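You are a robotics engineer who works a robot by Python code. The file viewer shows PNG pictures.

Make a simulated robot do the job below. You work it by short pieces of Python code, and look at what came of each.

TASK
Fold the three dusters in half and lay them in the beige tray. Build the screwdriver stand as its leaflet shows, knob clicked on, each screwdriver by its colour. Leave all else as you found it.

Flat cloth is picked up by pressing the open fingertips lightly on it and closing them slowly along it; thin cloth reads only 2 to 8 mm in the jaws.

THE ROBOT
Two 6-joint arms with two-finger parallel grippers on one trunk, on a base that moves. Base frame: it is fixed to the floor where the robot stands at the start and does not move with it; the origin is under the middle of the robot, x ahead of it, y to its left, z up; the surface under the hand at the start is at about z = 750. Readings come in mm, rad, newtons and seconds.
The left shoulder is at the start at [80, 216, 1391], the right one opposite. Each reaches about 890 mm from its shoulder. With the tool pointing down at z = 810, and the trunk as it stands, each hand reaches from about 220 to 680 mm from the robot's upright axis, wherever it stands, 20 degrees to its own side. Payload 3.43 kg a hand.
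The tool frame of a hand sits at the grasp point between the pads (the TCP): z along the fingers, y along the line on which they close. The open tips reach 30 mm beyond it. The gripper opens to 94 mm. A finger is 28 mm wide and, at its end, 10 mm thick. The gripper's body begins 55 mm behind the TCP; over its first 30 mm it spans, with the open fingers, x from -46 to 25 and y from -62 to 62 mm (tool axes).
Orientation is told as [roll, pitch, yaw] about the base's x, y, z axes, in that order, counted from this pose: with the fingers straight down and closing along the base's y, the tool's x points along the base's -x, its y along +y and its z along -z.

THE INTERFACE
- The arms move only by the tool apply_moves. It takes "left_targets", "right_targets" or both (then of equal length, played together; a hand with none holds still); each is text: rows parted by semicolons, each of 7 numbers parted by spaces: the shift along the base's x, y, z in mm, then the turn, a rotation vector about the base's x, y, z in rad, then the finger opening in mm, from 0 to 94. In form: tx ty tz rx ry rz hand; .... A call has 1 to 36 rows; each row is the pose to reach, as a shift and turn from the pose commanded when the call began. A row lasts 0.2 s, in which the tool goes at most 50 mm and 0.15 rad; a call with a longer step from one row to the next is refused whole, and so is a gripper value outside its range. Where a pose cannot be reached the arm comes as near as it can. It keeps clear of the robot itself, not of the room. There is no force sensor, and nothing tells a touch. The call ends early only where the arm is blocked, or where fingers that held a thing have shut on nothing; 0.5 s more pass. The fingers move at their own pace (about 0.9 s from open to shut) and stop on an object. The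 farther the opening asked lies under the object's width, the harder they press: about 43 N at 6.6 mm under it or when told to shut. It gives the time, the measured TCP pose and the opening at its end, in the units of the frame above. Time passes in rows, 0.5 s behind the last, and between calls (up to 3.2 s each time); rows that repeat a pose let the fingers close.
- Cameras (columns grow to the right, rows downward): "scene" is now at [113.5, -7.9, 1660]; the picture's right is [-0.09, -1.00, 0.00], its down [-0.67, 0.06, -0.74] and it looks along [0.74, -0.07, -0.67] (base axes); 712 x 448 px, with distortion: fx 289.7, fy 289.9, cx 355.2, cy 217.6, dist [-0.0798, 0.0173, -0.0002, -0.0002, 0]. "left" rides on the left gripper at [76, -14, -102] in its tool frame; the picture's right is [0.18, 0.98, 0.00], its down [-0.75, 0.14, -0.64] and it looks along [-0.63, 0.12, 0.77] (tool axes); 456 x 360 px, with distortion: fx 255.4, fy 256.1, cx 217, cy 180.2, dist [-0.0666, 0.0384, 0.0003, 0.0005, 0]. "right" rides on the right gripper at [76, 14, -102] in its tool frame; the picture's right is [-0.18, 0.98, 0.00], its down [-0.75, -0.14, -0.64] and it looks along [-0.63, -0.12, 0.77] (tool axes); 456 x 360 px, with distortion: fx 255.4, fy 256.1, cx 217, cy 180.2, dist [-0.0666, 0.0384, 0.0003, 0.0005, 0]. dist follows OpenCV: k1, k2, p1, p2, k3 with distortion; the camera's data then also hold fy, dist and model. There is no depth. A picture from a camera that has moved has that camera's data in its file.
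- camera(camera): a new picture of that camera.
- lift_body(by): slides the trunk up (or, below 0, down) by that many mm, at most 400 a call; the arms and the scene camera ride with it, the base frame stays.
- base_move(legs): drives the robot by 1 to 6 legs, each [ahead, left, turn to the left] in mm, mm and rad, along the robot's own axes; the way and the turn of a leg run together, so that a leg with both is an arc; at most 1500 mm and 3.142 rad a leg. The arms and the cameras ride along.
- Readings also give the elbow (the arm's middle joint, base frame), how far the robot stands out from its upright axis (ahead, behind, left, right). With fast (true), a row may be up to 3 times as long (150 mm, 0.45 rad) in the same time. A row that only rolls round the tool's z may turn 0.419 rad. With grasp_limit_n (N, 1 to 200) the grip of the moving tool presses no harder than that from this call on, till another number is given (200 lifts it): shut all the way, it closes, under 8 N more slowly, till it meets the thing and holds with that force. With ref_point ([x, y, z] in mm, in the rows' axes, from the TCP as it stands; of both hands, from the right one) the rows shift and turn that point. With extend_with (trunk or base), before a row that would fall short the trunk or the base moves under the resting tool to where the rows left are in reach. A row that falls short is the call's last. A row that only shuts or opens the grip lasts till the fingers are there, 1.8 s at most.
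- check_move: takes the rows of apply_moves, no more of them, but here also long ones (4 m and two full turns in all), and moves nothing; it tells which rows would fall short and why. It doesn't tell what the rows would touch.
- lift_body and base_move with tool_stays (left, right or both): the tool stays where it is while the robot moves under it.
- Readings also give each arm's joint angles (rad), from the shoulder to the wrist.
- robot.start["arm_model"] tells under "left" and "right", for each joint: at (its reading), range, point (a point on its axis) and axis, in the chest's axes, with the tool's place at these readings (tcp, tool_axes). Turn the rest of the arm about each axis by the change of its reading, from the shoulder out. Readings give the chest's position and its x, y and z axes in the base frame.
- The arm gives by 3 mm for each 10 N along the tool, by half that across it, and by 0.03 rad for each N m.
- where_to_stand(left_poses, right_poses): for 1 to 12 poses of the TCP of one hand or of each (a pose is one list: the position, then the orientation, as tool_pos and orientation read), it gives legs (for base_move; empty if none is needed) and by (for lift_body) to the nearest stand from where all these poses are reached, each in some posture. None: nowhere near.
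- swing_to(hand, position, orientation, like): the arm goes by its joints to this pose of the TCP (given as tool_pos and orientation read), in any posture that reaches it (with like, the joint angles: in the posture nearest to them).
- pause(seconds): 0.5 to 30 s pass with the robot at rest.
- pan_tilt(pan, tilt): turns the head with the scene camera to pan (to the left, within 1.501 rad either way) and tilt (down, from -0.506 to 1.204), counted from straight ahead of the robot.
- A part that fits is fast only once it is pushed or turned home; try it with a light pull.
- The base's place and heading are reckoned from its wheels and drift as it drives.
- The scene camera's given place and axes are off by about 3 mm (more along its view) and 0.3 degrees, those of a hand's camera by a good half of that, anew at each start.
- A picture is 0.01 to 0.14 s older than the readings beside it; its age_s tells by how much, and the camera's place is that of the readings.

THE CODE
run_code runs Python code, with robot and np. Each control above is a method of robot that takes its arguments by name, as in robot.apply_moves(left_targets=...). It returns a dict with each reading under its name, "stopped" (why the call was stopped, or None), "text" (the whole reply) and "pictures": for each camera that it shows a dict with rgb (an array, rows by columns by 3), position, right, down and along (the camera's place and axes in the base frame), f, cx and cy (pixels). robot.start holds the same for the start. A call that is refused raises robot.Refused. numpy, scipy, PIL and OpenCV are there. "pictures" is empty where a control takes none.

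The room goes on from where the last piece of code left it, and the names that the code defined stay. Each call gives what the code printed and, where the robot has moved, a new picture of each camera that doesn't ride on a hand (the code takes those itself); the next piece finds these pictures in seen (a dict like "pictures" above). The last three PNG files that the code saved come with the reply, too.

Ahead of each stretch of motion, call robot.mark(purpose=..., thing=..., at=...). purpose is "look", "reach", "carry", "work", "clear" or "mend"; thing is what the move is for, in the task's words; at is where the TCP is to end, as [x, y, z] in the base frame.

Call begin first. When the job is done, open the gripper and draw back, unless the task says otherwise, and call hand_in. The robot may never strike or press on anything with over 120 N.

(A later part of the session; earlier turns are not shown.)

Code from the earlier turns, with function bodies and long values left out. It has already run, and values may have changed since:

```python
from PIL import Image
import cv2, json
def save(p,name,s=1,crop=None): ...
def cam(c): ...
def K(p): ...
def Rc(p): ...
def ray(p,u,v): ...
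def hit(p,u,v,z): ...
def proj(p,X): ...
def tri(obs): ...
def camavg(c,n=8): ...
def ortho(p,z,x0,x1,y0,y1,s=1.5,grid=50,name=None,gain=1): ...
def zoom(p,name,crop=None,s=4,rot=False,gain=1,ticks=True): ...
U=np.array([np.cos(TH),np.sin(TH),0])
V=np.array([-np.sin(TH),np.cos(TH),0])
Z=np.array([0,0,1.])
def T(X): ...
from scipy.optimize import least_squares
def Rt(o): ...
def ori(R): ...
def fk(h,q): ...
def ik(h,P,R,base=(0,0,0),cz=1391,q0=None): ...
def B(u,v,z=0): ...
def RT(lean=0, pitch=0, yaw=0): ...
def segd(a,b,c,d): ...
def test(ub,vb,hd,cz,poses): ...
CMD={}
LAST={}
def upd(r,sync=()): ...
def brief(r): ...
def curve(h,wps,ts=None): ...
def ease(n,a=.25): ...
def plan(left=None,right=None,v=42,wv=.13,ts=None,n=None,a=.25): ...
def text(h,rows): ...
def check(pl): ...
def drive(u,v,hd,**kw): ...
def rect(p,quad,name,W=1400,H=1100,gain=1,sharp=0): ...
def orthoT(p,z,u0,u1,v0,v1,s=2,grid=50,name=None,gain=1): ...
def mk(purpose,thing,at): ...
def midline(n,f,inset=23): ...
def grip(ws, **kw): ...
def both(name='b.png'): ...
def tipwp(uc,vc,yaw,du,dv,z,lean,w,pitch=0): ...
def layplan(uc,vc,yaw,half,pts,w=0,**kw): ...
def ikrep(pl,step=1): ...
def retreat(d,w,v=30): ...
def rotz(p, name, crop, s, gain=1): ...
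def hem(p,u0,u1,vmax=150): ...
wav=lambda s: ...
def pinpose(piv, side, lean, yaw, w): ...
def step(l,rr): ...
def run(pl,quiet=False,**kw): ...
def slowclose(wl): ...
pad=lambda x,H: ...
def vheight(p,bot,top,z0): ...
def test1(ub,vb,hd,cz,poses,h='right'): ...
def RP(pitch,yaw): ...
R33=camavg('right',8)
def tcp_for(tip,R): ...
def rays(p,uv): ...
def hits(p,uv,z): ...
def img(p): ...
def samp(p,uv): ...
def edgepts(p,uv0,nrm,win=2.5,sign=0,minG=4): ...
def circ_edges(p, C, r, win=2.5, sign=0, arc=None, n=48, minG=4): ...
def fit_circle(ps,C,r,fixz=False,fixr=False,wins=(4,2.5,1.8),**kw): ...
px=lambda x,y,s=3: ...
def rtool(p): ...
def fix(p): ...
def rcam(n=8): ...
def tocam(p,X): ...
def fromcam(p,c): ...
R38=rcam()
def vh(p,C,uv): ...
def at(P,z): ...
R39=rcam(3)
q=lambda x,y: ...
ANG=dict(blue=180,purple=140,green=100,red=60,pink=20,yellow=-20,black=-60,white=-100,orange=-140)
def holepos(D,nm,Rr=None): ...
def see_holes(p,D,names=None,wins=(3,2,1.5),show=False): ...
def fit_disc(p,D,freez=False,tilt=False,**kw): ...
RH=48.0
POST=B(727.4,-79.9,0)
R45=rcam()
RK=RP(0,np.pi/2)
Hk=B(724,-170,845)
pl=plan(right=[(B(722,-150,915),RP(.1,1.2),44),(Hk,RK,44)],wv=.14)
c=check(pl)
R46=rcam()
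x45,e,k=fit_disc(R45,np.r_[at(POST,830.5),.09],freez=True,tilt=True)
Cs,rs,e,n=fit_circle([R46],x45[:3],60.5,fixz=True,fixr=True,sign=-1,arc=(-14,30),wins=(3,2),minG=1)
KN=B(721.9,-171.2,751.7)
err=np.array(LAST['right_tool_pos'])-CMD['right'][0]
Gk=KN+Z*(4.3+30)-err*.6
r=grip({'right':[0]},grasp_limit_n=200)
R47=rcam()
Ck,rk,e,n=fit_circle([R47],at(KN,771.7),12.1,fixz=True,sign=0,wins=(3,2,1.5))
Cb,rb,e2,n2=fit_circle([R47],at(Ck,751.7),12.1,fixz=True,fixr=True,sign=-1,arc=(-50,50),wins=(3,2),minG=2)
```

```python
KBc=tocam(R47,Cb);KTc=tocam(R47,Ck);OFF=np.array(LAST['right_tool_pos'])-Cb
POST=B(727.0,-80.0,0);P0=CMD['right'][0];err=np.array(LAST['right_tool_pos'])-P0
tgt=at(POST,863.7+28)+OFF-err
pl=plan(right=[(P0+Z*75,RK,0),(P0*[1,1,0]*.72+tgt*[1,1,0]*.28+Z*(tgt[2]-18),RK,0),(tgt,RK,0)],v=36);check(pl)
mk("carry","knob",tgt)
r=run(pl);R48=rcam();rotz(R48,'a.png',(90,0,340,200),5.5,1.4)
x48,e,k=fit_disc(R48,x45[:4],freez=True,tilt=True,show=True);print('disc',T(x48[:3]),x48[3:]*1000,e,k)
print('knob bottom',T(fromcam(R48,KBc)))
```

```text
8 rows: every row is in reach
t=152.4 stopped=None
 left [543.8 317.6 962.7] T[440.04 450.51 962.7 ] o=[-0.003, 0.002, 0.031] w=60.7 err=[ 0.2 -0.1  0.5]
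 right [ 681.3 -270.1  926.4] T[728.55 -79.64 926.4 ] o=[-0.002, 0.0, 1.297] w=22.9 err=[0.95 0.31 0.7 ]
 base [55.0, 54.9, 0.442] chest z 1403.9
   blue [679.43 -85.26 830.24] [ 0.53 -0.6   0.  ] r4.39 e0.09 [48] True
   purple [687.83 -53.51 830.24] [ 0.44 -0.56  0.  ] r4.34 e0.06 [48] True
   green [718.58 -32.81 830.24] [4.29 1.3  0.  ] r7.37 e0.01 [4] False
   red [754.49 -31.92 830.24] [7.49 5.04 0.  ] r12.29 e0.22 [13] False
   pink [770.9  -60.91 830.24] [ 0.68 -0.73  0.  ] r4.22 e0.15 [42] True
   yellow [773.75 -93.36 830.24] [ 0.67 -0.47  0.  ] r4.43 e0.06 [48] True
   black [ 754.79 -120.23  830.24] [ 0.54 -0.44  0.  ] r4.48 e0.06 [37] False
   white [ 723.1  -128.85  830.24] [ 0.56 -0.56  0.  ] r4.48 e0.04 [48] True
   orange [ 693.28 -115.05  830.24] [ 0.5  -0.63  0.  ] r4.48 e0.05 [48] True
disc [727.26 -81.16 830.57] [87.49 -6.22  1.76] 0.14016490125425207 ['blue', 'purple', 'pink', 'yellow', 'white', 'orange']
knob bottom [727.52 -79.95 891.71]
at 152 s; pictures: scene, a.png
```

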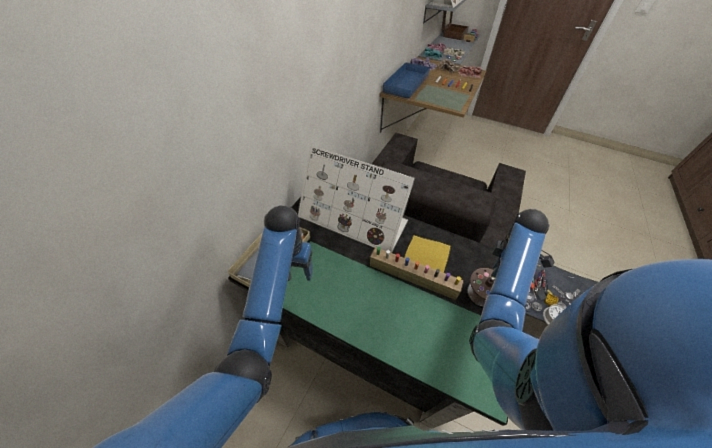

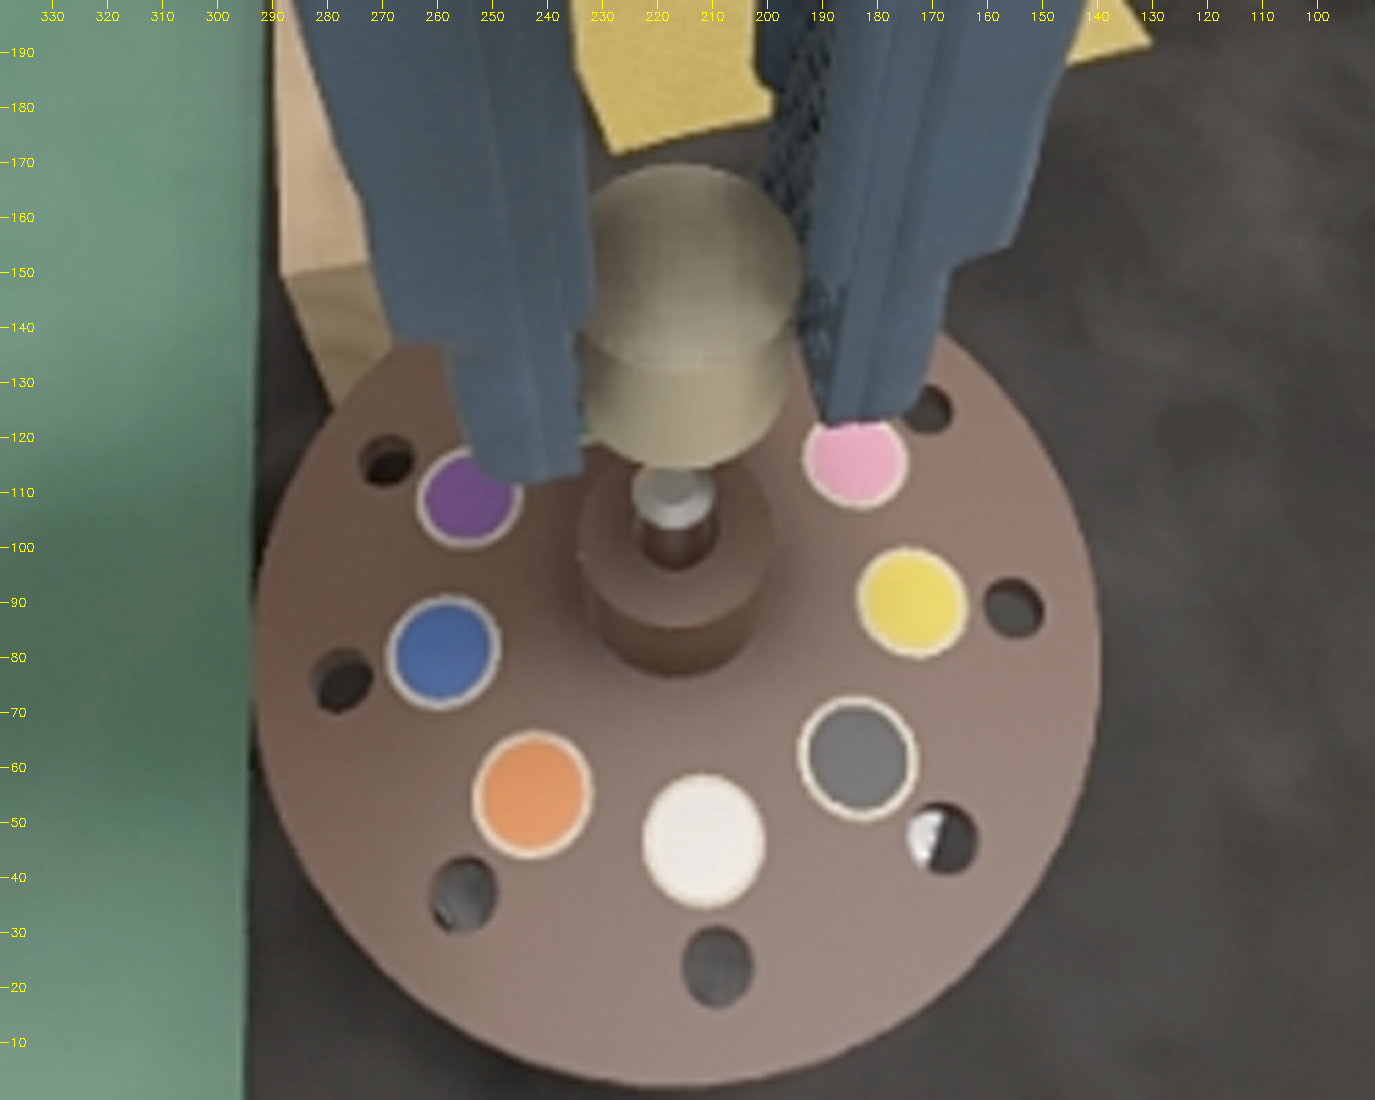

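```python
Ct,rt,e,n=fit_circle([R48],B(727.5,-80.6,861.5),4.8,fixz=True,sign=-1,arc=(-90,90),wins=(3,2));print('tip',T(Ct),rt,e,n)
Ch,rh,e,n=fit_circle([R48],B(727.3,-81.1,850.6),13,fixz=True,fixr=True,sign=-1,arc=(-70,70),wins=(3,2));print('hub',T(Ch),e,n)
kb=fromcam(R48,KBc);corr=np.r_[B(727.45,-80.5)[:2]-kb[:2],0]
P1=CMD['right'][0]+corr;zoff=CMD['right'][0][2]-kb[2]
mk("work","knob",at(P1,851+zoff))
r=run({'right':[(at(P1,z+zoff),RK,0) for z in (883,873,866,862,859,856,853,850)]})
def knobstate():
    p=rcam(4);Ck,rk,e,n=fit_circle([p],fromcam(p,KTc),12.1,fixz=True,fixr=True,wins=(3,2,1.5));
    print('rigid knob bottom',T(fromcam(p,KBc)),'top seen shift',T(Ck-fromcam(p,KTc)),e,n,'cmd bottom',CMD['right'][0][2]-zoff)
    try:
        x,e,k=fit_disc(p,x48[:4],freez=True);print('disc',T(x[:3]),x[3],e,k)
    except Exception as ex: print(ex)
    return p
R49=knobstate();rotz(R49,'a.png',(110,30,320,200),6,1.4)
```

```text
tip [726.85 -80.37 861.5 ] 5.112835394522443 0.05104434143000569 [48]
hub [726.99 -81.   850.6 ] 0.06780566739335114 [48]
t=154.4 stopped=None
 left [543.5 317.9 962.9] T[439.67 450.72 962.9 ] o=[-0.003, 0.002, 0.031] w=60.7 err=[-0.1  0.2  0.7]
 right [ 680.9 -270.5  885.9] T[728.27 -80.14 885.9 ] o=[-0.002, 0.0, 1.297] w=22.9 err=[0.77 0.42 1.91]
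 base [55.0, 54.9, 0.442] chest z 1403.9
rigid knob bottom [727.45 -80.51 851.29] top seen shift [-0.1   0.06  0.  ] 0.08957467759509985 [40] cmd bottom 850.0
disc [727.31 -81.04 830.51] 0.0894543992440391 0.09041660393336315 ['blue', 'purple', 'yellow', 'black', 'white', 'orange']
at 154 s; pictures: scene, a.png
```

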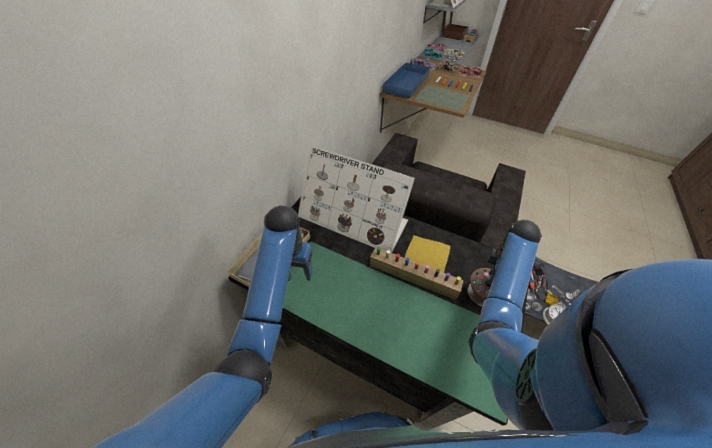

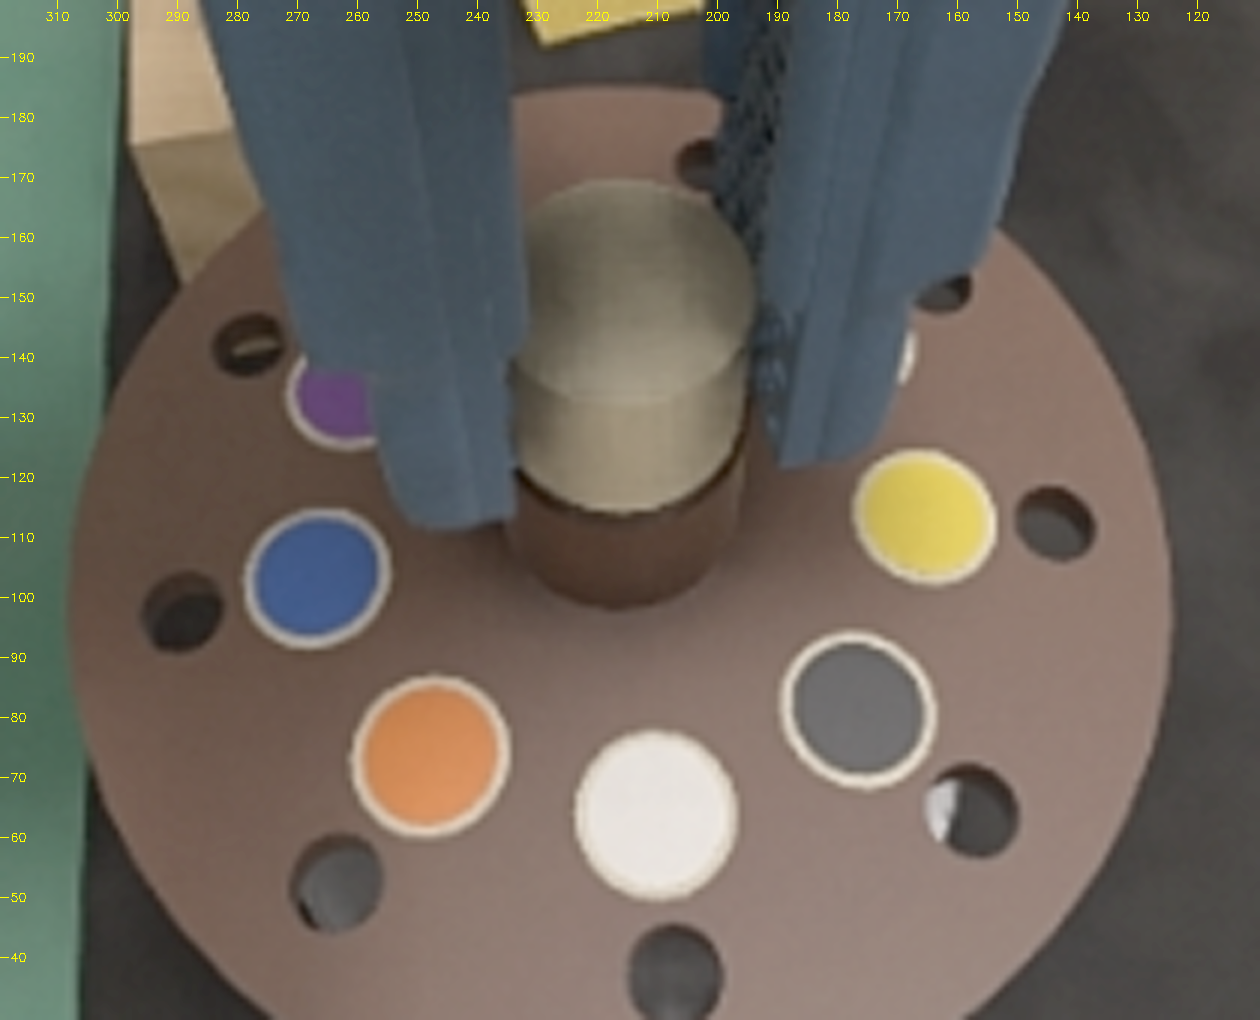

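```python
mk("work","knob",at(P1,850.6+zoff))
r=run({'right':[(at(P1,z+zoff),RK,0) for z in (847,844,841,838.5,836)]})
R50=knobstate();rotz(R50,'a.png',(110,30,320,200),6,1.4)
```

```text
t=155.7 stopped=None
 left [540.7 319.1 963.6] T[436.65 451.13 963.6 ] o=[-0.005, -0.002, 0.031] w=60.7 err=[-2.9  1.4  1.4]
 right [ 680.4 -270.2  884.7] T[727.71 -79.98 884.7 ] o=[-0.009, 0.002, 1.297] w=22.9 err=[ 0.27  0.72 14.71]
 base [54.9, 55.0, 0.442] chest z 1404.2
rigid knob bottom [727.13 -80.53 850.09] top seen shift [-0.03  0.05  0.  ] 0.0815945528651909 [41] cmd bottom 836.0
disc [727.37 -81.25 830.55] 0.08959250781872527 0.10077761919376371 ['blue', 'purple', 'yellow', 'black', 'white', 'orange']
at 156 s; pictures: scene, a.png
```

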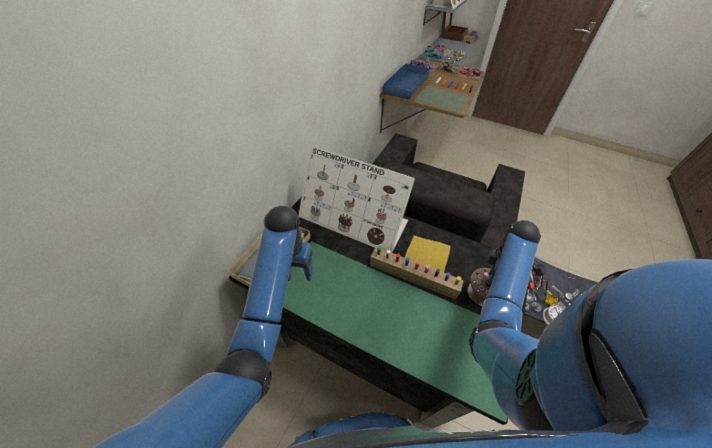

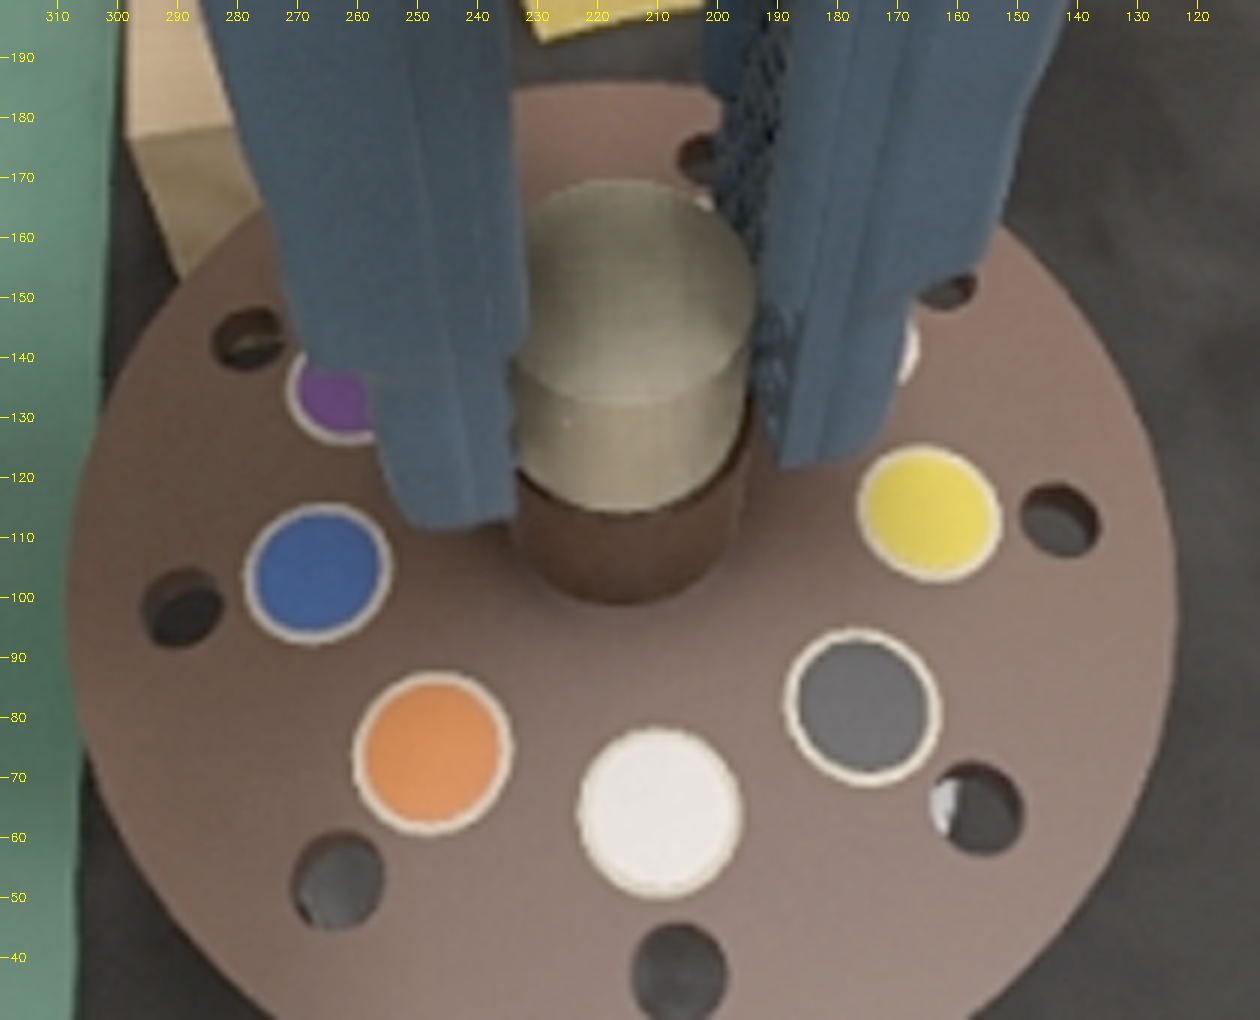

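```python
mk("work","knob",at(P1,852.3+zoff))
r=run({'right':[(at(P1,z+zoff),RK,0) for z in (843,849,851.2,852.4)]})
R51=knobstate();rotz(R51,'a.png',(110,30,320,200),6,1.4)
```

```text
t=156.9 stopped=None
 left [544.7 317.5 962.8] T[440.93 450.65 962.8 ] o=[-0.002, 0.004, 0.031] w=60.7 err=[ 1.1 -0.2  0.6]
 right [ 681.1 -270.6  885. ] T[728.49 -80.18 885.  ] o=[-0.002, 0.0, 1.299] w=22.9 err=[ 0.97  0.32 -1.39]
 base [55.0, 54.9, 0.442] chest z 1403.7
rigid knob bottom [727.48 -80.79 850.24] top seen shift [-0.02  0.08  0.  ] 0.14672266032619952 [41] cmd bottom 852.4
disc [727.57 -81.52 830.73] 0.09129574330133104 0.12423942961738987 ['blue', 'purple', 'yellow', 'black', 'white', 'orange']
at 157 s; pictures: scene, a.png
```

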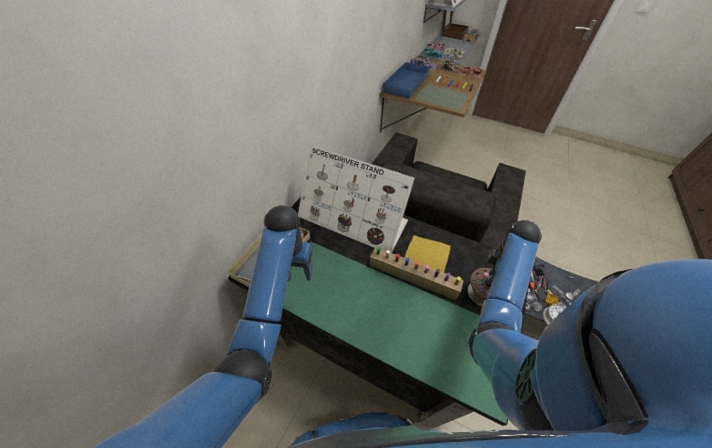

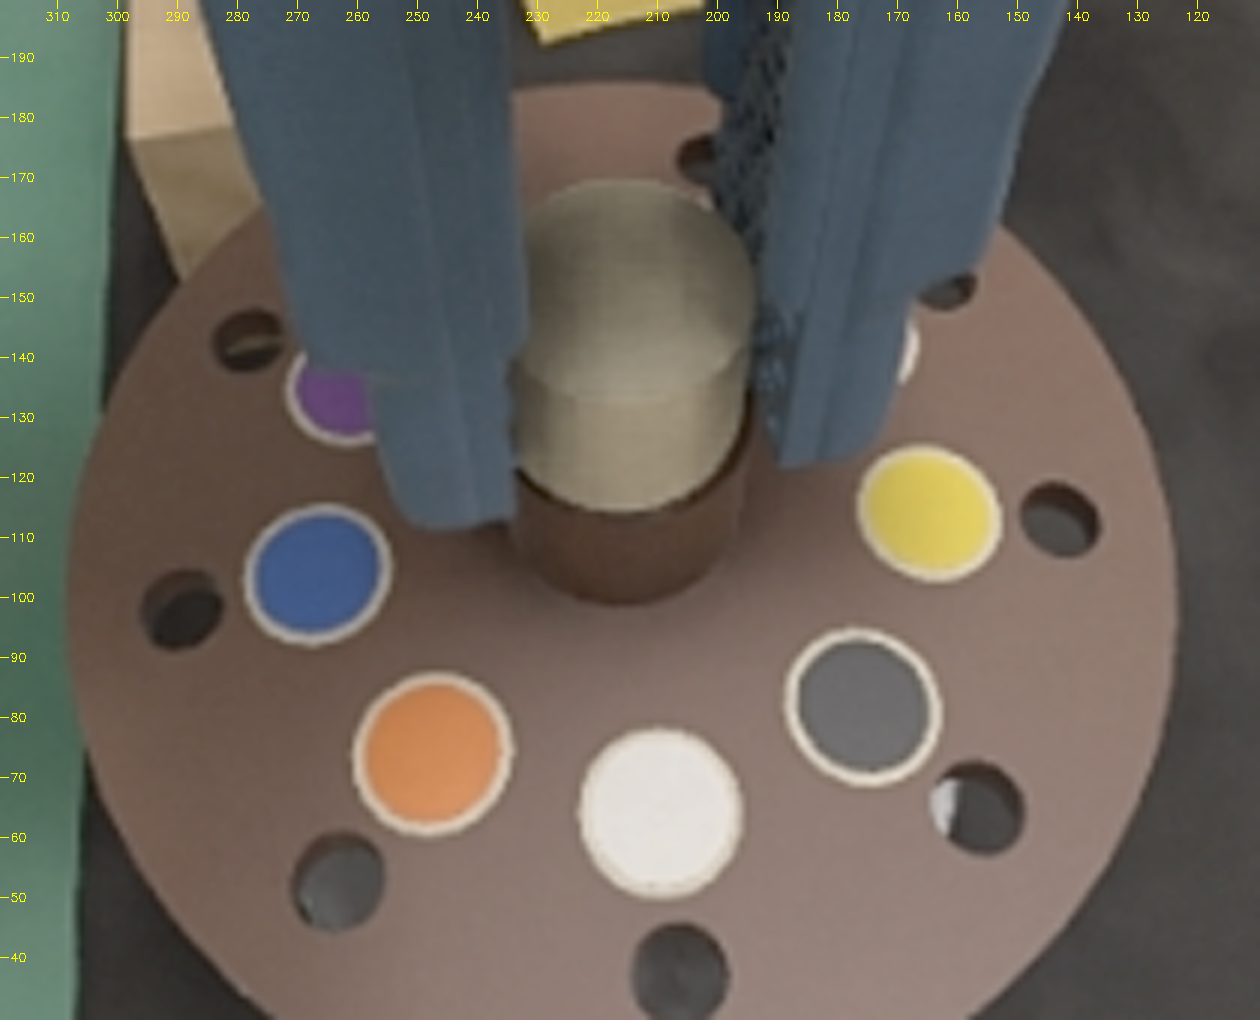

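```python
def RY(deg): return RP(0,np.radians(deg))
mk("clear","knob",at(P1,920))
r=run({'right':[(at(P1,850.3+zoff),RK,0),(at(P1,850.3+zoff),RK,36)]},quiet=True)
P0=CMD['right'][0];Hs=B(691,87,905)
pl=plan(right=[(P0+Z*26,RK,36),(B(715,-20,922),RY(78),32),(Hs,RY(60),30)],v=40);c=check(pl);assert 'every row' in c['text']
mk("reach","black screwdriver",Hs)
r=run(pl);R52=rcam()
rotz(R52,'a.png',(60,0,380,235),4.5,1.4)
S52=camavg('scene',6);zoom(S52,'b.png',(360,200,560,340),6,gain=1.3)
```

```text
8 rows: every row is in reach
t=160.5 stopped=None
 left [543.8 317.7 962.7] T[440.01 450.6  962.7 ] o=[-0.003, 0.002, 0.031] w=60.7 err=[0.2 0.  0.5]
 right [690.5 -99.6 906. ] T[692.18  87.19 906.  ] o=[-0.005, 0.002, 0.777] w=30.0 err=[ 1.18 -0.13  1.  ]
 base [55.0, 54.9, 0.442] chest z 1403.9
at 161 s; pictures: scene, a.png, b.png
```

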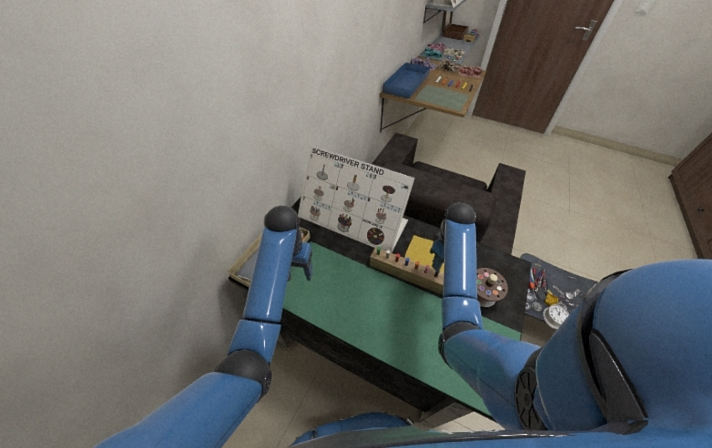

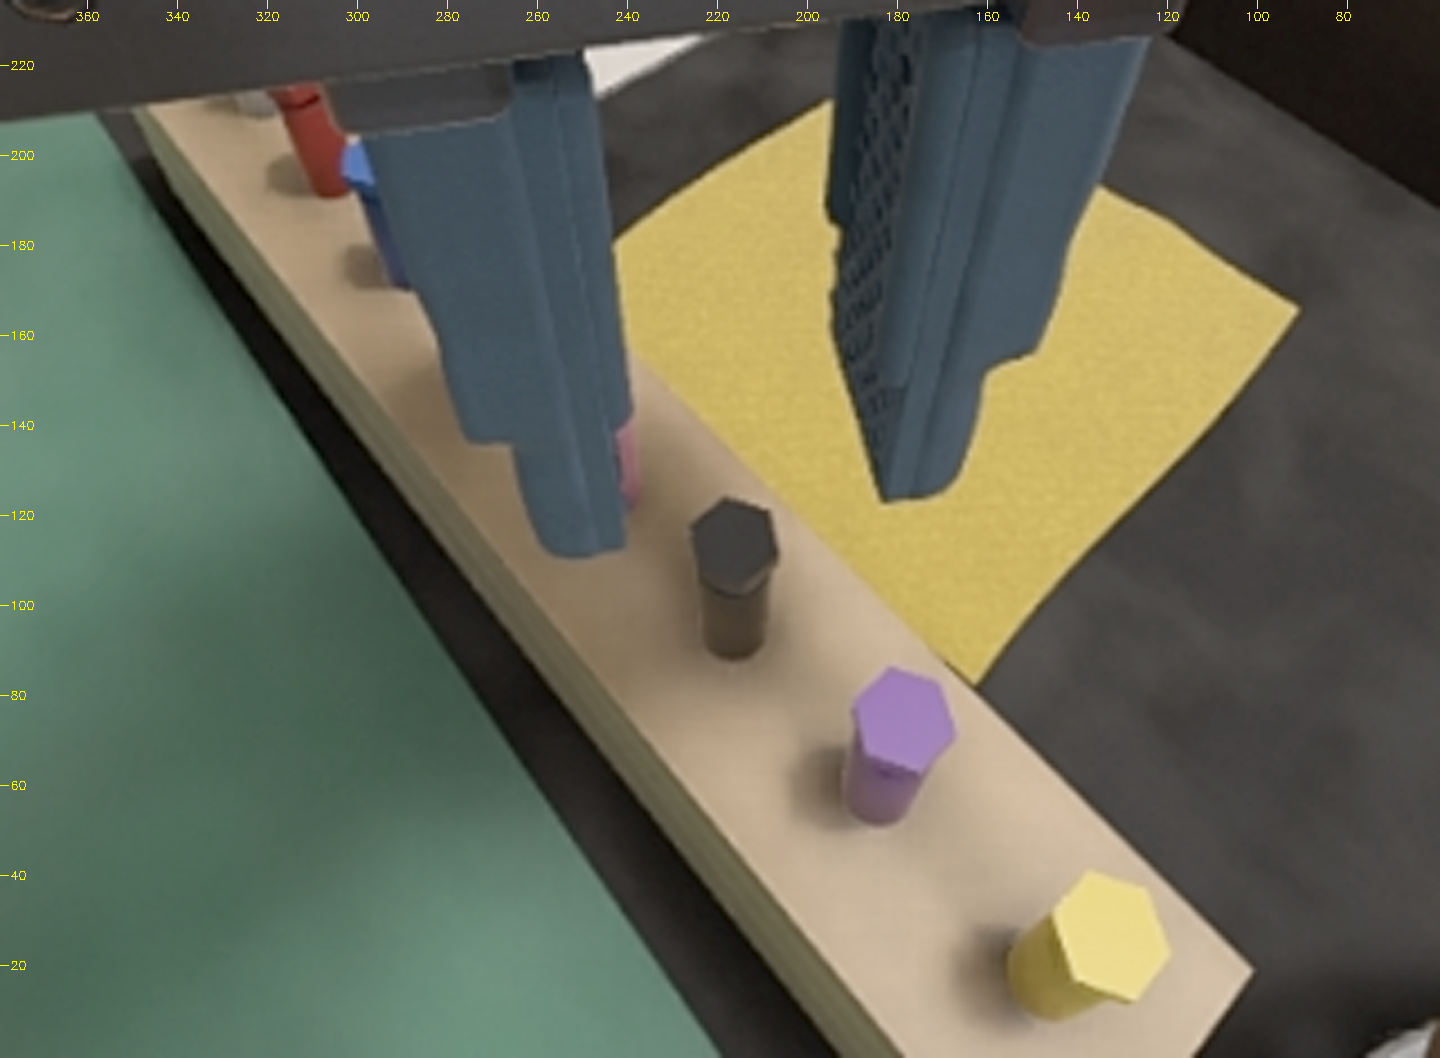

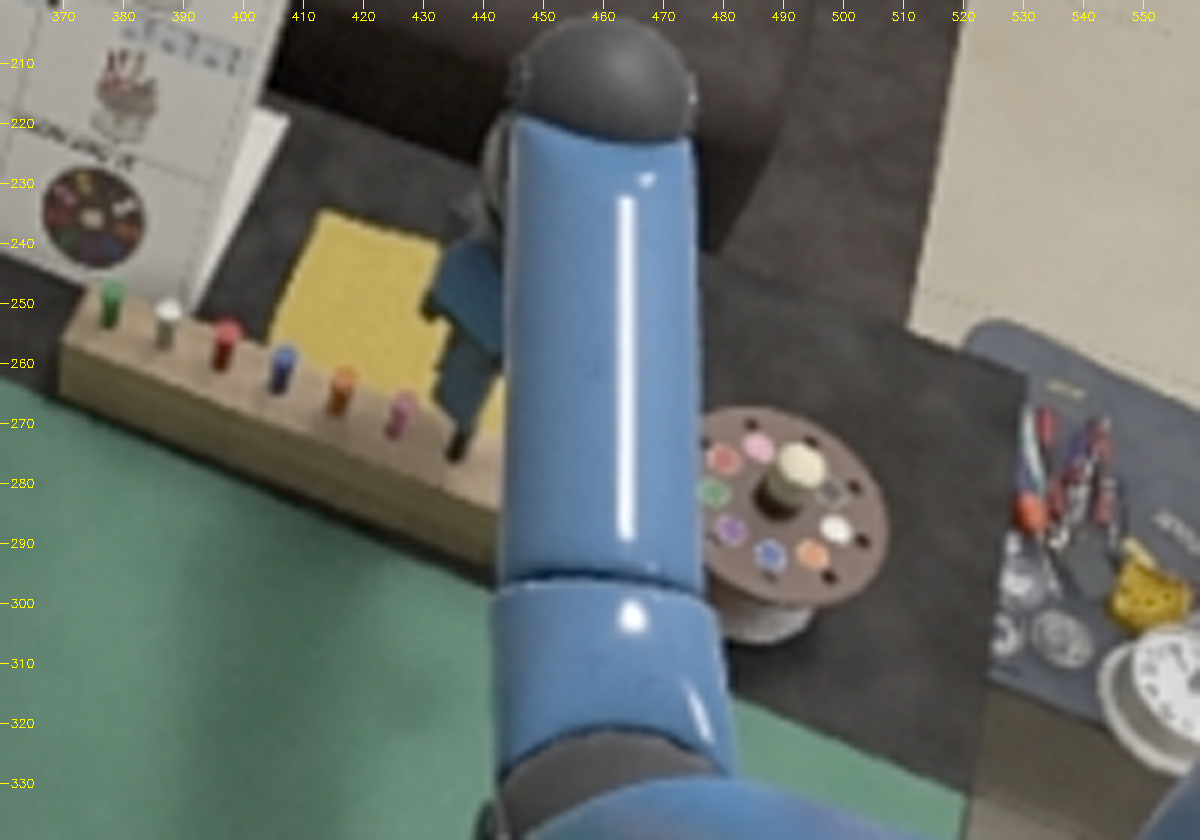

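```python
def cap(p,X,tol=16):
    # top face of a head, in a top-down resampling at height X[2]
    s=6;g=(np.arange(-13*s,13*s)+.5)/s;A,Bv=np.meshgrid(g,g,indexing='ij')
    W=X+A[...,None]*U+Bv[...,None]*V;uv=proj(p,W.reshape(-1,3)).reshape(*A.shape,2)
    im=samp(p,np.nan_to_num(uv));c0=np.median(im[np.hypot(A,Bv)<2.5],0)
    m=(np.linalg.norm(im-c0,axis=2)<tol).astype(np.uint8);m=cv2.morphologyEx(m,cv2.MORPH_OPEN,np.ones((7,7),np.uint8))
    n,l=cv2.connectedComponents(m);k=l[13*s,13*s];m=l==k
    C=X+A[m].mean()*U+Bv[m].mean()*V;area=m.sum()/s/s
    z=(A[m]-A[m].mean())+1j*(Bv[m]-Bv[m].mean());ang=np.degrees(np.angle((z**6).sum())/6)
    vis=im.copy();vis[m^cv2.erode(m.astype(np.uint8),np.ones((3,3))).astype(bool)]=[0,255,255]
    return C,np.sqrt(area/.866),ang,vis[::-1,::-1].astype(np.uint8)
RACK=['green','white','red','blue','orange','pink','black','purple','yellow']
guess={k:B(686+i*.8,294-34.7*i,847.5) for i,k in enumerate(RACK)}
F33=fix(R33);obs={k:[] for k in RACK};tiles=[]
for nm,p in dict(F33=F33,R38=R38,R39=R39,R45=R45,R52=R52).items():
    for k in RACK:
        uv=proj(p,guess[k])[0]
        if not(12<uv[0]<444 and 12<uv[1]<215): continue
        C,w,a,vis=cap(p,guess[k]);ok=11.5<w<14.5
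        print(nm,k,T(C),'%.1f %.0f'%(w,a),ok);tiles.append(vis)
        if ok: obs[k].append((p,*proj(p,C)[0]))
for k,o in obs.items():
    if len(o)>1: X,res=tri(o);print(k,T(X),res)
while len(tiles)%8: tiles.append(tiles[0]*0)
Image.fromarray(np.vstack([np.hstack(tiles[i:i+8]) for i in range(0,len(tiles),8)])).save('a.png')
```

```text
F33 green [686.8  296.14 847.5 ] 8.5 -5 False
F33 white [692.26 258.58 847.5 ] 17.5 0 False
F33 red [689.14 227.4  847.5 ] 10.6 -22 False
F33 blue [690.42 191.42 847.5 ] 10.6 3 False
F33 orange [690.82 156.77 847.5 ] 11.9 1 True
R38 black [690.22  85.86 847.5 ] 11.3 0 False
R38 purple [690.63  51.08 847.5 ] 10.7 1 False
R38 yellow [691.22  16.41 847.5 ] 10.9 1 False
R39 purple [690.39  51.06 847.5 ] 10.5 1 False
R39 yellow [691.37  16.56 847.5 ] 11.2 2 False
R45 black [690.1   85.75 847.5 ] 11.3 0 False
R45 purple [690.49  51.04 847.5 ] 10.6 0 False
R45 yellow [691.34  16.36 847.5 ] 11.1 3 False
R52 blue [693.55 185.24 847.5 ] 17.4 -18 False
R52 orange [690.26 154.93 847.5 ] 26.7 -8 False
R52 pink [687.06 123.   847.5 ] 23.2 29 False
R52 black [687.7   83.34 847.5 ] 15.1 -12 False
R52 purple [691.07  51.42 847.5 ] 11.3 -0 False
R52 yellow [691.64  16.71 847.5 ] 11.9 1 True
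at 161 s; pictures: a.png
```

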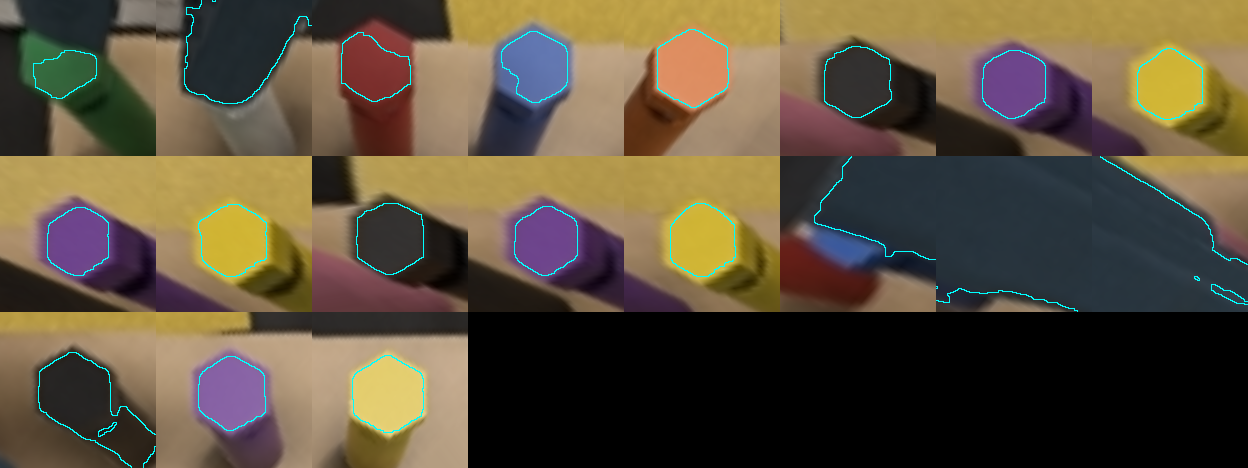

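```python
CAP={k:B(691.5-.45*(8-i),16.6+34.75*(8-i),847.5) for i,k in enumerate(RACK)}
DISC=np.r_[B(727.3,-81.0,830.5),0.0895]
ERR=np.array([1.0,0.1,0.8])
def grasp_pose(k,R): return CAP[k]+Z*10-0.8*R[:,1]-ERR
R60=RY(60);G=grasp_pose('black',R60)
mk("reach","black screwdriver",G)
r=run(plan(right=[(G,R60,26)],v=20))
r=grip({'right':[0]},grasp_limit_n=20)
R53=rcam(4)
Hh=holepos(DISC,'black');tgt=at(Hh,949.5)-0.8*R60[:,1]-ERR
pl=plan(right=[(G+Z*35,R60,0),(G+Z*60,R60,0),(B(722,62,948),R60,0),(B(772,-40,952),R60,0),(tgt,R60,0)],v=36);c=check(pl);assert 'every row' in c['text']
mk("carry","black screwdriver",tgt)
r=run(pl);R54=rcam()
Image.fromarray(np.hstack([rotz(R53,None,(140,20,290,200),5,1.4),rotz(R54,None,(140,20,290,200),5,1.4)])).save('a.png')
rotz(R54,'b.png',(170,30,260,110),13,1.4)
```

```text
t=161.7 stopped=None
 left [543.9 317.7 962.7] T[440.11 450.63 962.7 ] o=[-0.003, 0.002, 0.031] w=60.7 err=[0.3 0.  0.5]
 right [ 690.1 -100.7  858. ] T[692.08  86.02 858.  ] o=[-0.005, 0.002, 0.777] w=26.6 err=[1.85 0.2  1.3 ]
 base [55.0, 54.9, 0.442] chest z 1403.9
t=163.1 stopped=None
 left [543.8 317.8 962.7] T[439.98 450.7  962.7 ] o=[-0.003, 0.002, 0.031] w=60.7 err=[0.2 0.1 0.5]
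 right [ 689.8 -100.9  858. ] T[691.85  85.75 858.  ] o=[-0.005, 0.003, 0.777] w=13.3 err=[ 1.55 -0.    1.3 ]
 base [55.0, 54.9, 0.442] chest z 1403.9
13 rows: every row is in reach
t=166.1 stopped=None
 left [543.9 317.7 962.7] T[440.11 450.63 962.7 ] o=[-0.003, 0.002, 0.031] w=60.7 err=[0.3 0.  0.5]
 right [ 697.3 -317.   949.6] T[ 756.42 -120.62  949.6 ] o=[-0.002, 0.003, 0.777] w=13.3 err=[ 1.79 -0.07  0.9 ]
 base [55.0, 54.9, 0.442] chest z 1403.9
at 166 s; pictures: scene, a.png, b.png
```

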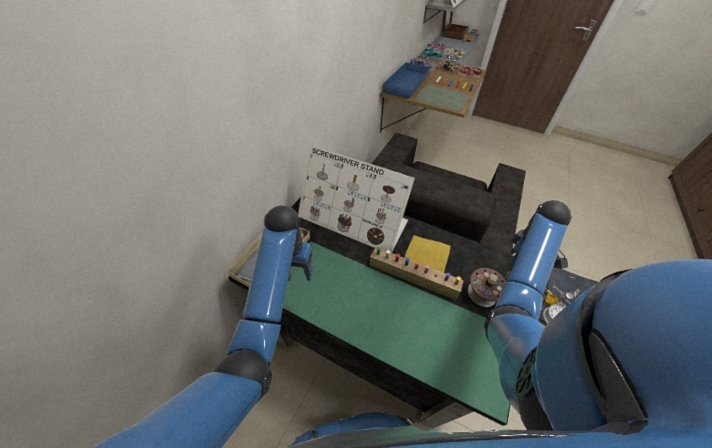

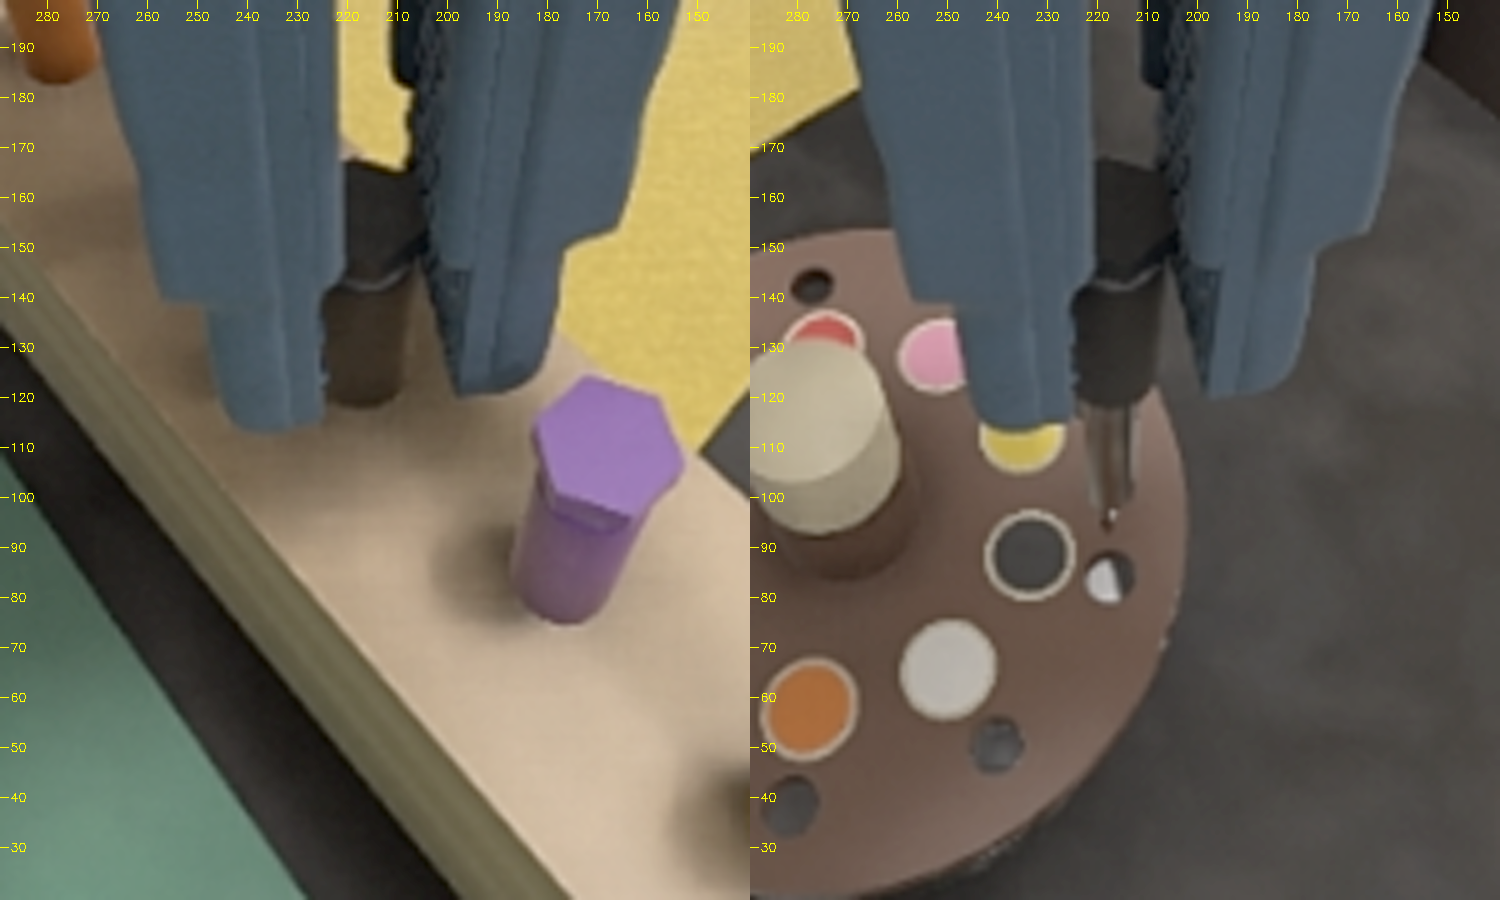

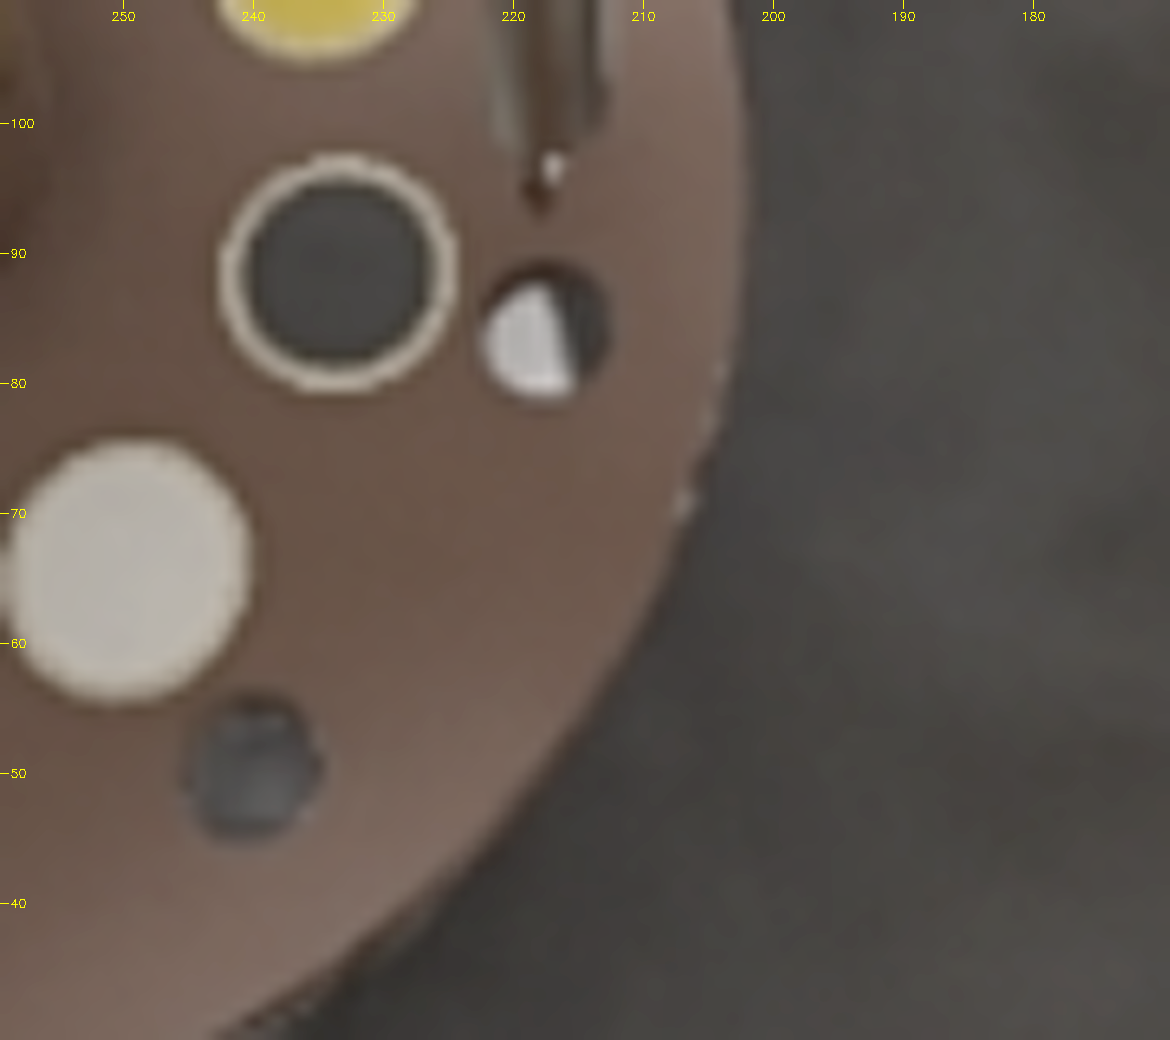

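```python
def sidew(p,row,u0,u1):
    return img(p)[row,u0:u1].mean(1).round().astype(int)
Ccap=CAP['black'];print('cap px predicted',proj(R53,Ccap))
capc=tocam(R53,Ccap);Cc=fromcam(R54,capc);print('cap now',T(Cc))
o=np.array(R54['position']);dirh=(o-Cc)*[1,1,0];dirh/=np.linalg.norm(dirh)
for nm,uv,rad in [('handle end',(217.3,118.2),5.3),('shank end',(217.3,97.8),3.6),('tip',(218,93.2),.8)]:
    X=vh(R54,Cc+dirh*rad,uv);print(nm,T(X),'below cap top %.1f'%(Cc[2]-X[2]))
for row in (130,124,114,108,102): print(row,sidew(R54,row,205,229))
d=np.linalg.norm(fromcam(R54,capc)-Z*50-o);print('mm/px at 50 below',(Rc(R54)@(Cc-Z*50-o))[2]/255.4,(Rc(R54)@(Cc-Z*30-o))[2]/255.4)
def see_dots(p,D,names=None,show=False):
    out={}
    for nm in (names or ANG):
        X=holepos(D,nm,RDOT);uv=proj(p,X)[0]
        if not(10<uv[0]<446 and 10<uv[1]<215): continue
        try: C,r_,e,n=fit_circle([p],X,8.05,fixz=True,sign=-1,wins=(2.,1.3),minG=6)
        except Exception: continue
        ok=n[0]>=38 and e<.13 and 7.7<r_<8.5
        if show: print('  dot',nm,T(C),T(C-X),'r%.2f e%.2f'%(r_,e),n,ok)
        if ok: out[nm]=C
    return out
RDOT=33.6
dd=see_dots(R48,x48[:4],show=True);print([round(np.linalg.norm((v-x48[:3])[:2]),2) for v in dd.values()])
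dd=see_dots(R54,DISC,show=True);hh=see_holes(R54,DISC,show=True)
```

```text
cap px predicted [[216.83 156.11]]
cap now [ 755.12 -120.11  939.03]
handle end [ 751.53 -124.02  905.48] below cap top 33.5
shank end [ 752.71 -122.79  868.67] below cap top 70.4
tip [ 754.15 -120.33  852.24] below cap top 86.8
130 [52 53 51 40 30 26 25 25 25 24 24 24 23 22 21 21 20 20 20 21 36 59 62 61]
124 [48 48 47 43 35 31 29 29 28 27 26 26 26 25 23 23 22 22 25 47 64 68 60 59]
114 [ 55  92  91  90  89  88  90  97  75  32  40  48  45  39  42  49  50  53  76  84  83  91 144 170]
108 [85 83 82 83 83 82 80 88 83 37 50 57 50 39 42 50 59 68 74 75 76 74 69 88]
102 [75 75 75 73 72 72 72 68 47 40 46 42 38 38 46 62 75 67 67 67 66 67 67 66]
mm/px at 50 below 0.6784988851968271 0.618303113857751
  dot blue [693.74 -84.04 830.57] [-0.05  0.05  0.  ] r7.95 e0.05 [48] True
  dot purple [699.68 -61.83 830.57] [-0.05  0.07  0.  ] r8.02 e0.05 [39] True
  dot green [719.37 -34.72 830.57] [ 0.81 13.99  0.  ] r22.10 e0.00 [2] False
  dot red [740.1  -52.2  830.57] [-1.35 -1.49  0.  ] r9.47 e0.17 [22] False
  dot pink [757.65 -66.99 830.57] [-0.06 -0.04  0.  ] r7.83 e0.09 [45] True
  dot yellow [759.73 -89.7  830.57] [0.01 0.15 0.  ] r7.87 e0.06 [48] True
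  dot black [ 746.55 -108.51  830.57] [0.01 0.17 0.  ] r7.96 e0.05 [48] True
  dot white [ 724.31 -114.52  830.57] [-0.02  0.12  0.  ] r7.77 e0.05 [48] True
  dot orange [ 703.48 -104.81  830.57] [-0.02  0.11  0.  ] r7.89 e0.03 [48] True
[np.float64(33.64), np.float64(33.68), np.float64(33.53), np.float64(33.57), np.float64(33.47), np.float64(33.48), np.float64(33.54)]
  dot blue [693.75 -84.2  830.5 ] [-0.09 -0.19  0.  ] r8.01 e0.06 [48] True
  dot purple [699.54 -61.97 830.5 ] [-0.19 -0.18  0.  ] r8.06 e0.06 [48] True
  dot green [718.32 -48.74 830.5 ] [-0.21 -0.18  0.  ] r8.12 e0.10 [33] False
  dot red [741.04 -50.69 830.5 ] [-0.39 -0.17  0.  ] r8.37 e0.18 [28] False
  dot pink [757.47 -66.64 830.5 ] [-0.25  0.1   0.  ] r7.87 e0.07 [36] False
  dot yellow [759.71 -89.56 830.5 ] [-0.06  0.06  0.  ] r7.87 e0.06 [29] False
  dot black [ 746.68 -108.42  830.5 ] [0.05 0.07 0.  ] r8.05 e0.08 [48] True
  dot white [ 724.48 -114.57  830.5 ] [ 0.03 -0.09  0.  ] r7.76 e0.07 [48] True
  dot orange [ 703.57 -104.96  830.5 ] [-0.03 -0.15  0.  ] r7.94 e0.05 [48] True
   blue [679.42 -85.59 830.5 ] [-0.07 -0.3   0.  ] r4.39 e0.09 [48] True
   purple [687.77 -53.97 830.5 ] [-0.15 -0.41  0.  ] r4.42 e0.07 [48] True
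   green [714.4  -35.05 830.5 ] [-0.38 -0.39  0.  ] r4.41 e0.14 [48] True
   red [747.09 -37.8  830.5 ] [-0.39 -0.35  0.  ] r4.37 e0.08 [48] True
   pink [766.28 -64.3  830.5 ] [-4.48 -3.68  0.  ] r3.11 e0.17 [22] False
   yellow [777.15 -91.71 830.5 ] [3.46 1.61 0.  ] r4.88 e0.24 [25] False
   black [ 753.52 -120.11  830.5 ] [-1.4   0.14  0.  ] r5.44 e0.25 [31] False
   white [ 723.32 -128.92  830.5 ] [ 0.1  -0.09  0.  ] r4.41 e0.08 [46] True
   orange [ 693.47 -115.2   830.5 ] [ 0.04 -0.19  0.  ] r4.47 e0.08 [48] True
at 166 s; pictures: none, as the robot has not moved
```

```python
def fit_dots(p,D,show=False):
    dd=see_dots(p,D,show=show);hh=see_holes(p,D)
    P=[(k,RDOT,v) for k,v in dd.items()]+[(k,RH,v) for k,v in hh.items()]
    def f(x): return np.r_[np.concatenate([(holepos([x[0],x[1],D[2],x[2]],k,R_)-v)[:2] for k,R_,v in P]),(x[:2]-D[:2])*.1,(x[2]-D[3])*1]
    s=least_squares(f,[D[0],D[1],D[3]],loss='soft_l1',f_scale=.2)
    return np.array([s.x[0],s.x[1],D[2],s.x[2]]),len(P),np.abs(s.fun[:-3]).max()
D1,n,e=fit_dots(R54,DISC);print(T(D1[:3]),D1[3],n,e)
corr=np.r_[(holepos(D1,'black')-Cc)[:2],0];print(T(corr))
P1=CMD['right'][0]+corr;dz=CMD['right'][0][2]-Cc[2]
def insert_rows(P1,R,dz,zs): return {'right':[(at(P1,z+dz),R,0) for z in zs]}
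mk("carry","black screwdriver",at(P1,865+dz))
r=run(insert_rows(P1,R60,dz,(931,920,910,903,898,893)))
R55=rcam(3)
ez=r['right_tool_pos'][2]-CMD['right'][0][2]
if ez<1.8:
    r=run(insert_rows(P1,R60,dz,(884,873,867,864)))
R56=rcam()
Image.fromarray(np.hstack([rotz(R55,None,(150,60,300,200),5,1.4),rotz(R56,None,(150,60,300,200),5,1.4)])).save('a.png')
print('cap top',T(fromcam(R56,capc)))
```

```text
[727.19 -81.12 830.5 ] 0.09387694280040804 11 0.28876009931522617
[-0.14 -0.14  0.  ]
t=167.6 stopped=None
 left [543.9 317.7 962.6] T[440.11 450.63 962.6 ] o=[-0.003, 0.002, 0.031] w=60.7 err=[0.3 0.  0.4]
 right [ 697.5 -317.2  903.4] T[ 756.66 -120.76  903.4 ] o=[-0.002, 0.003, 0.777] w=13.3 err=[ 2.16 -0.18  0.73]
 base [55.0, 54.9, 0.442] chest z 1403.9
t=168.8 stopped=None
 left [543.8 317.8 962.7] T[439.98 450.7  962.7 ] o=[-0.003, 0.002, 0.031] w=60.7 err=[0.2 0.1 0.5]
 right [ 697.2 -316.6  875.3] T[ 756.22 -120.26  875.3 ] o=[-0.002, 0.003, 0.777] w=13.3 err=[1.86 0.42 1.63]
 base [55.0, 54.9, 0.442] chest z 1403.9
cap top [ 754.9  -119.73  864.74]
at 169 s; pictures: scene, a.png
```

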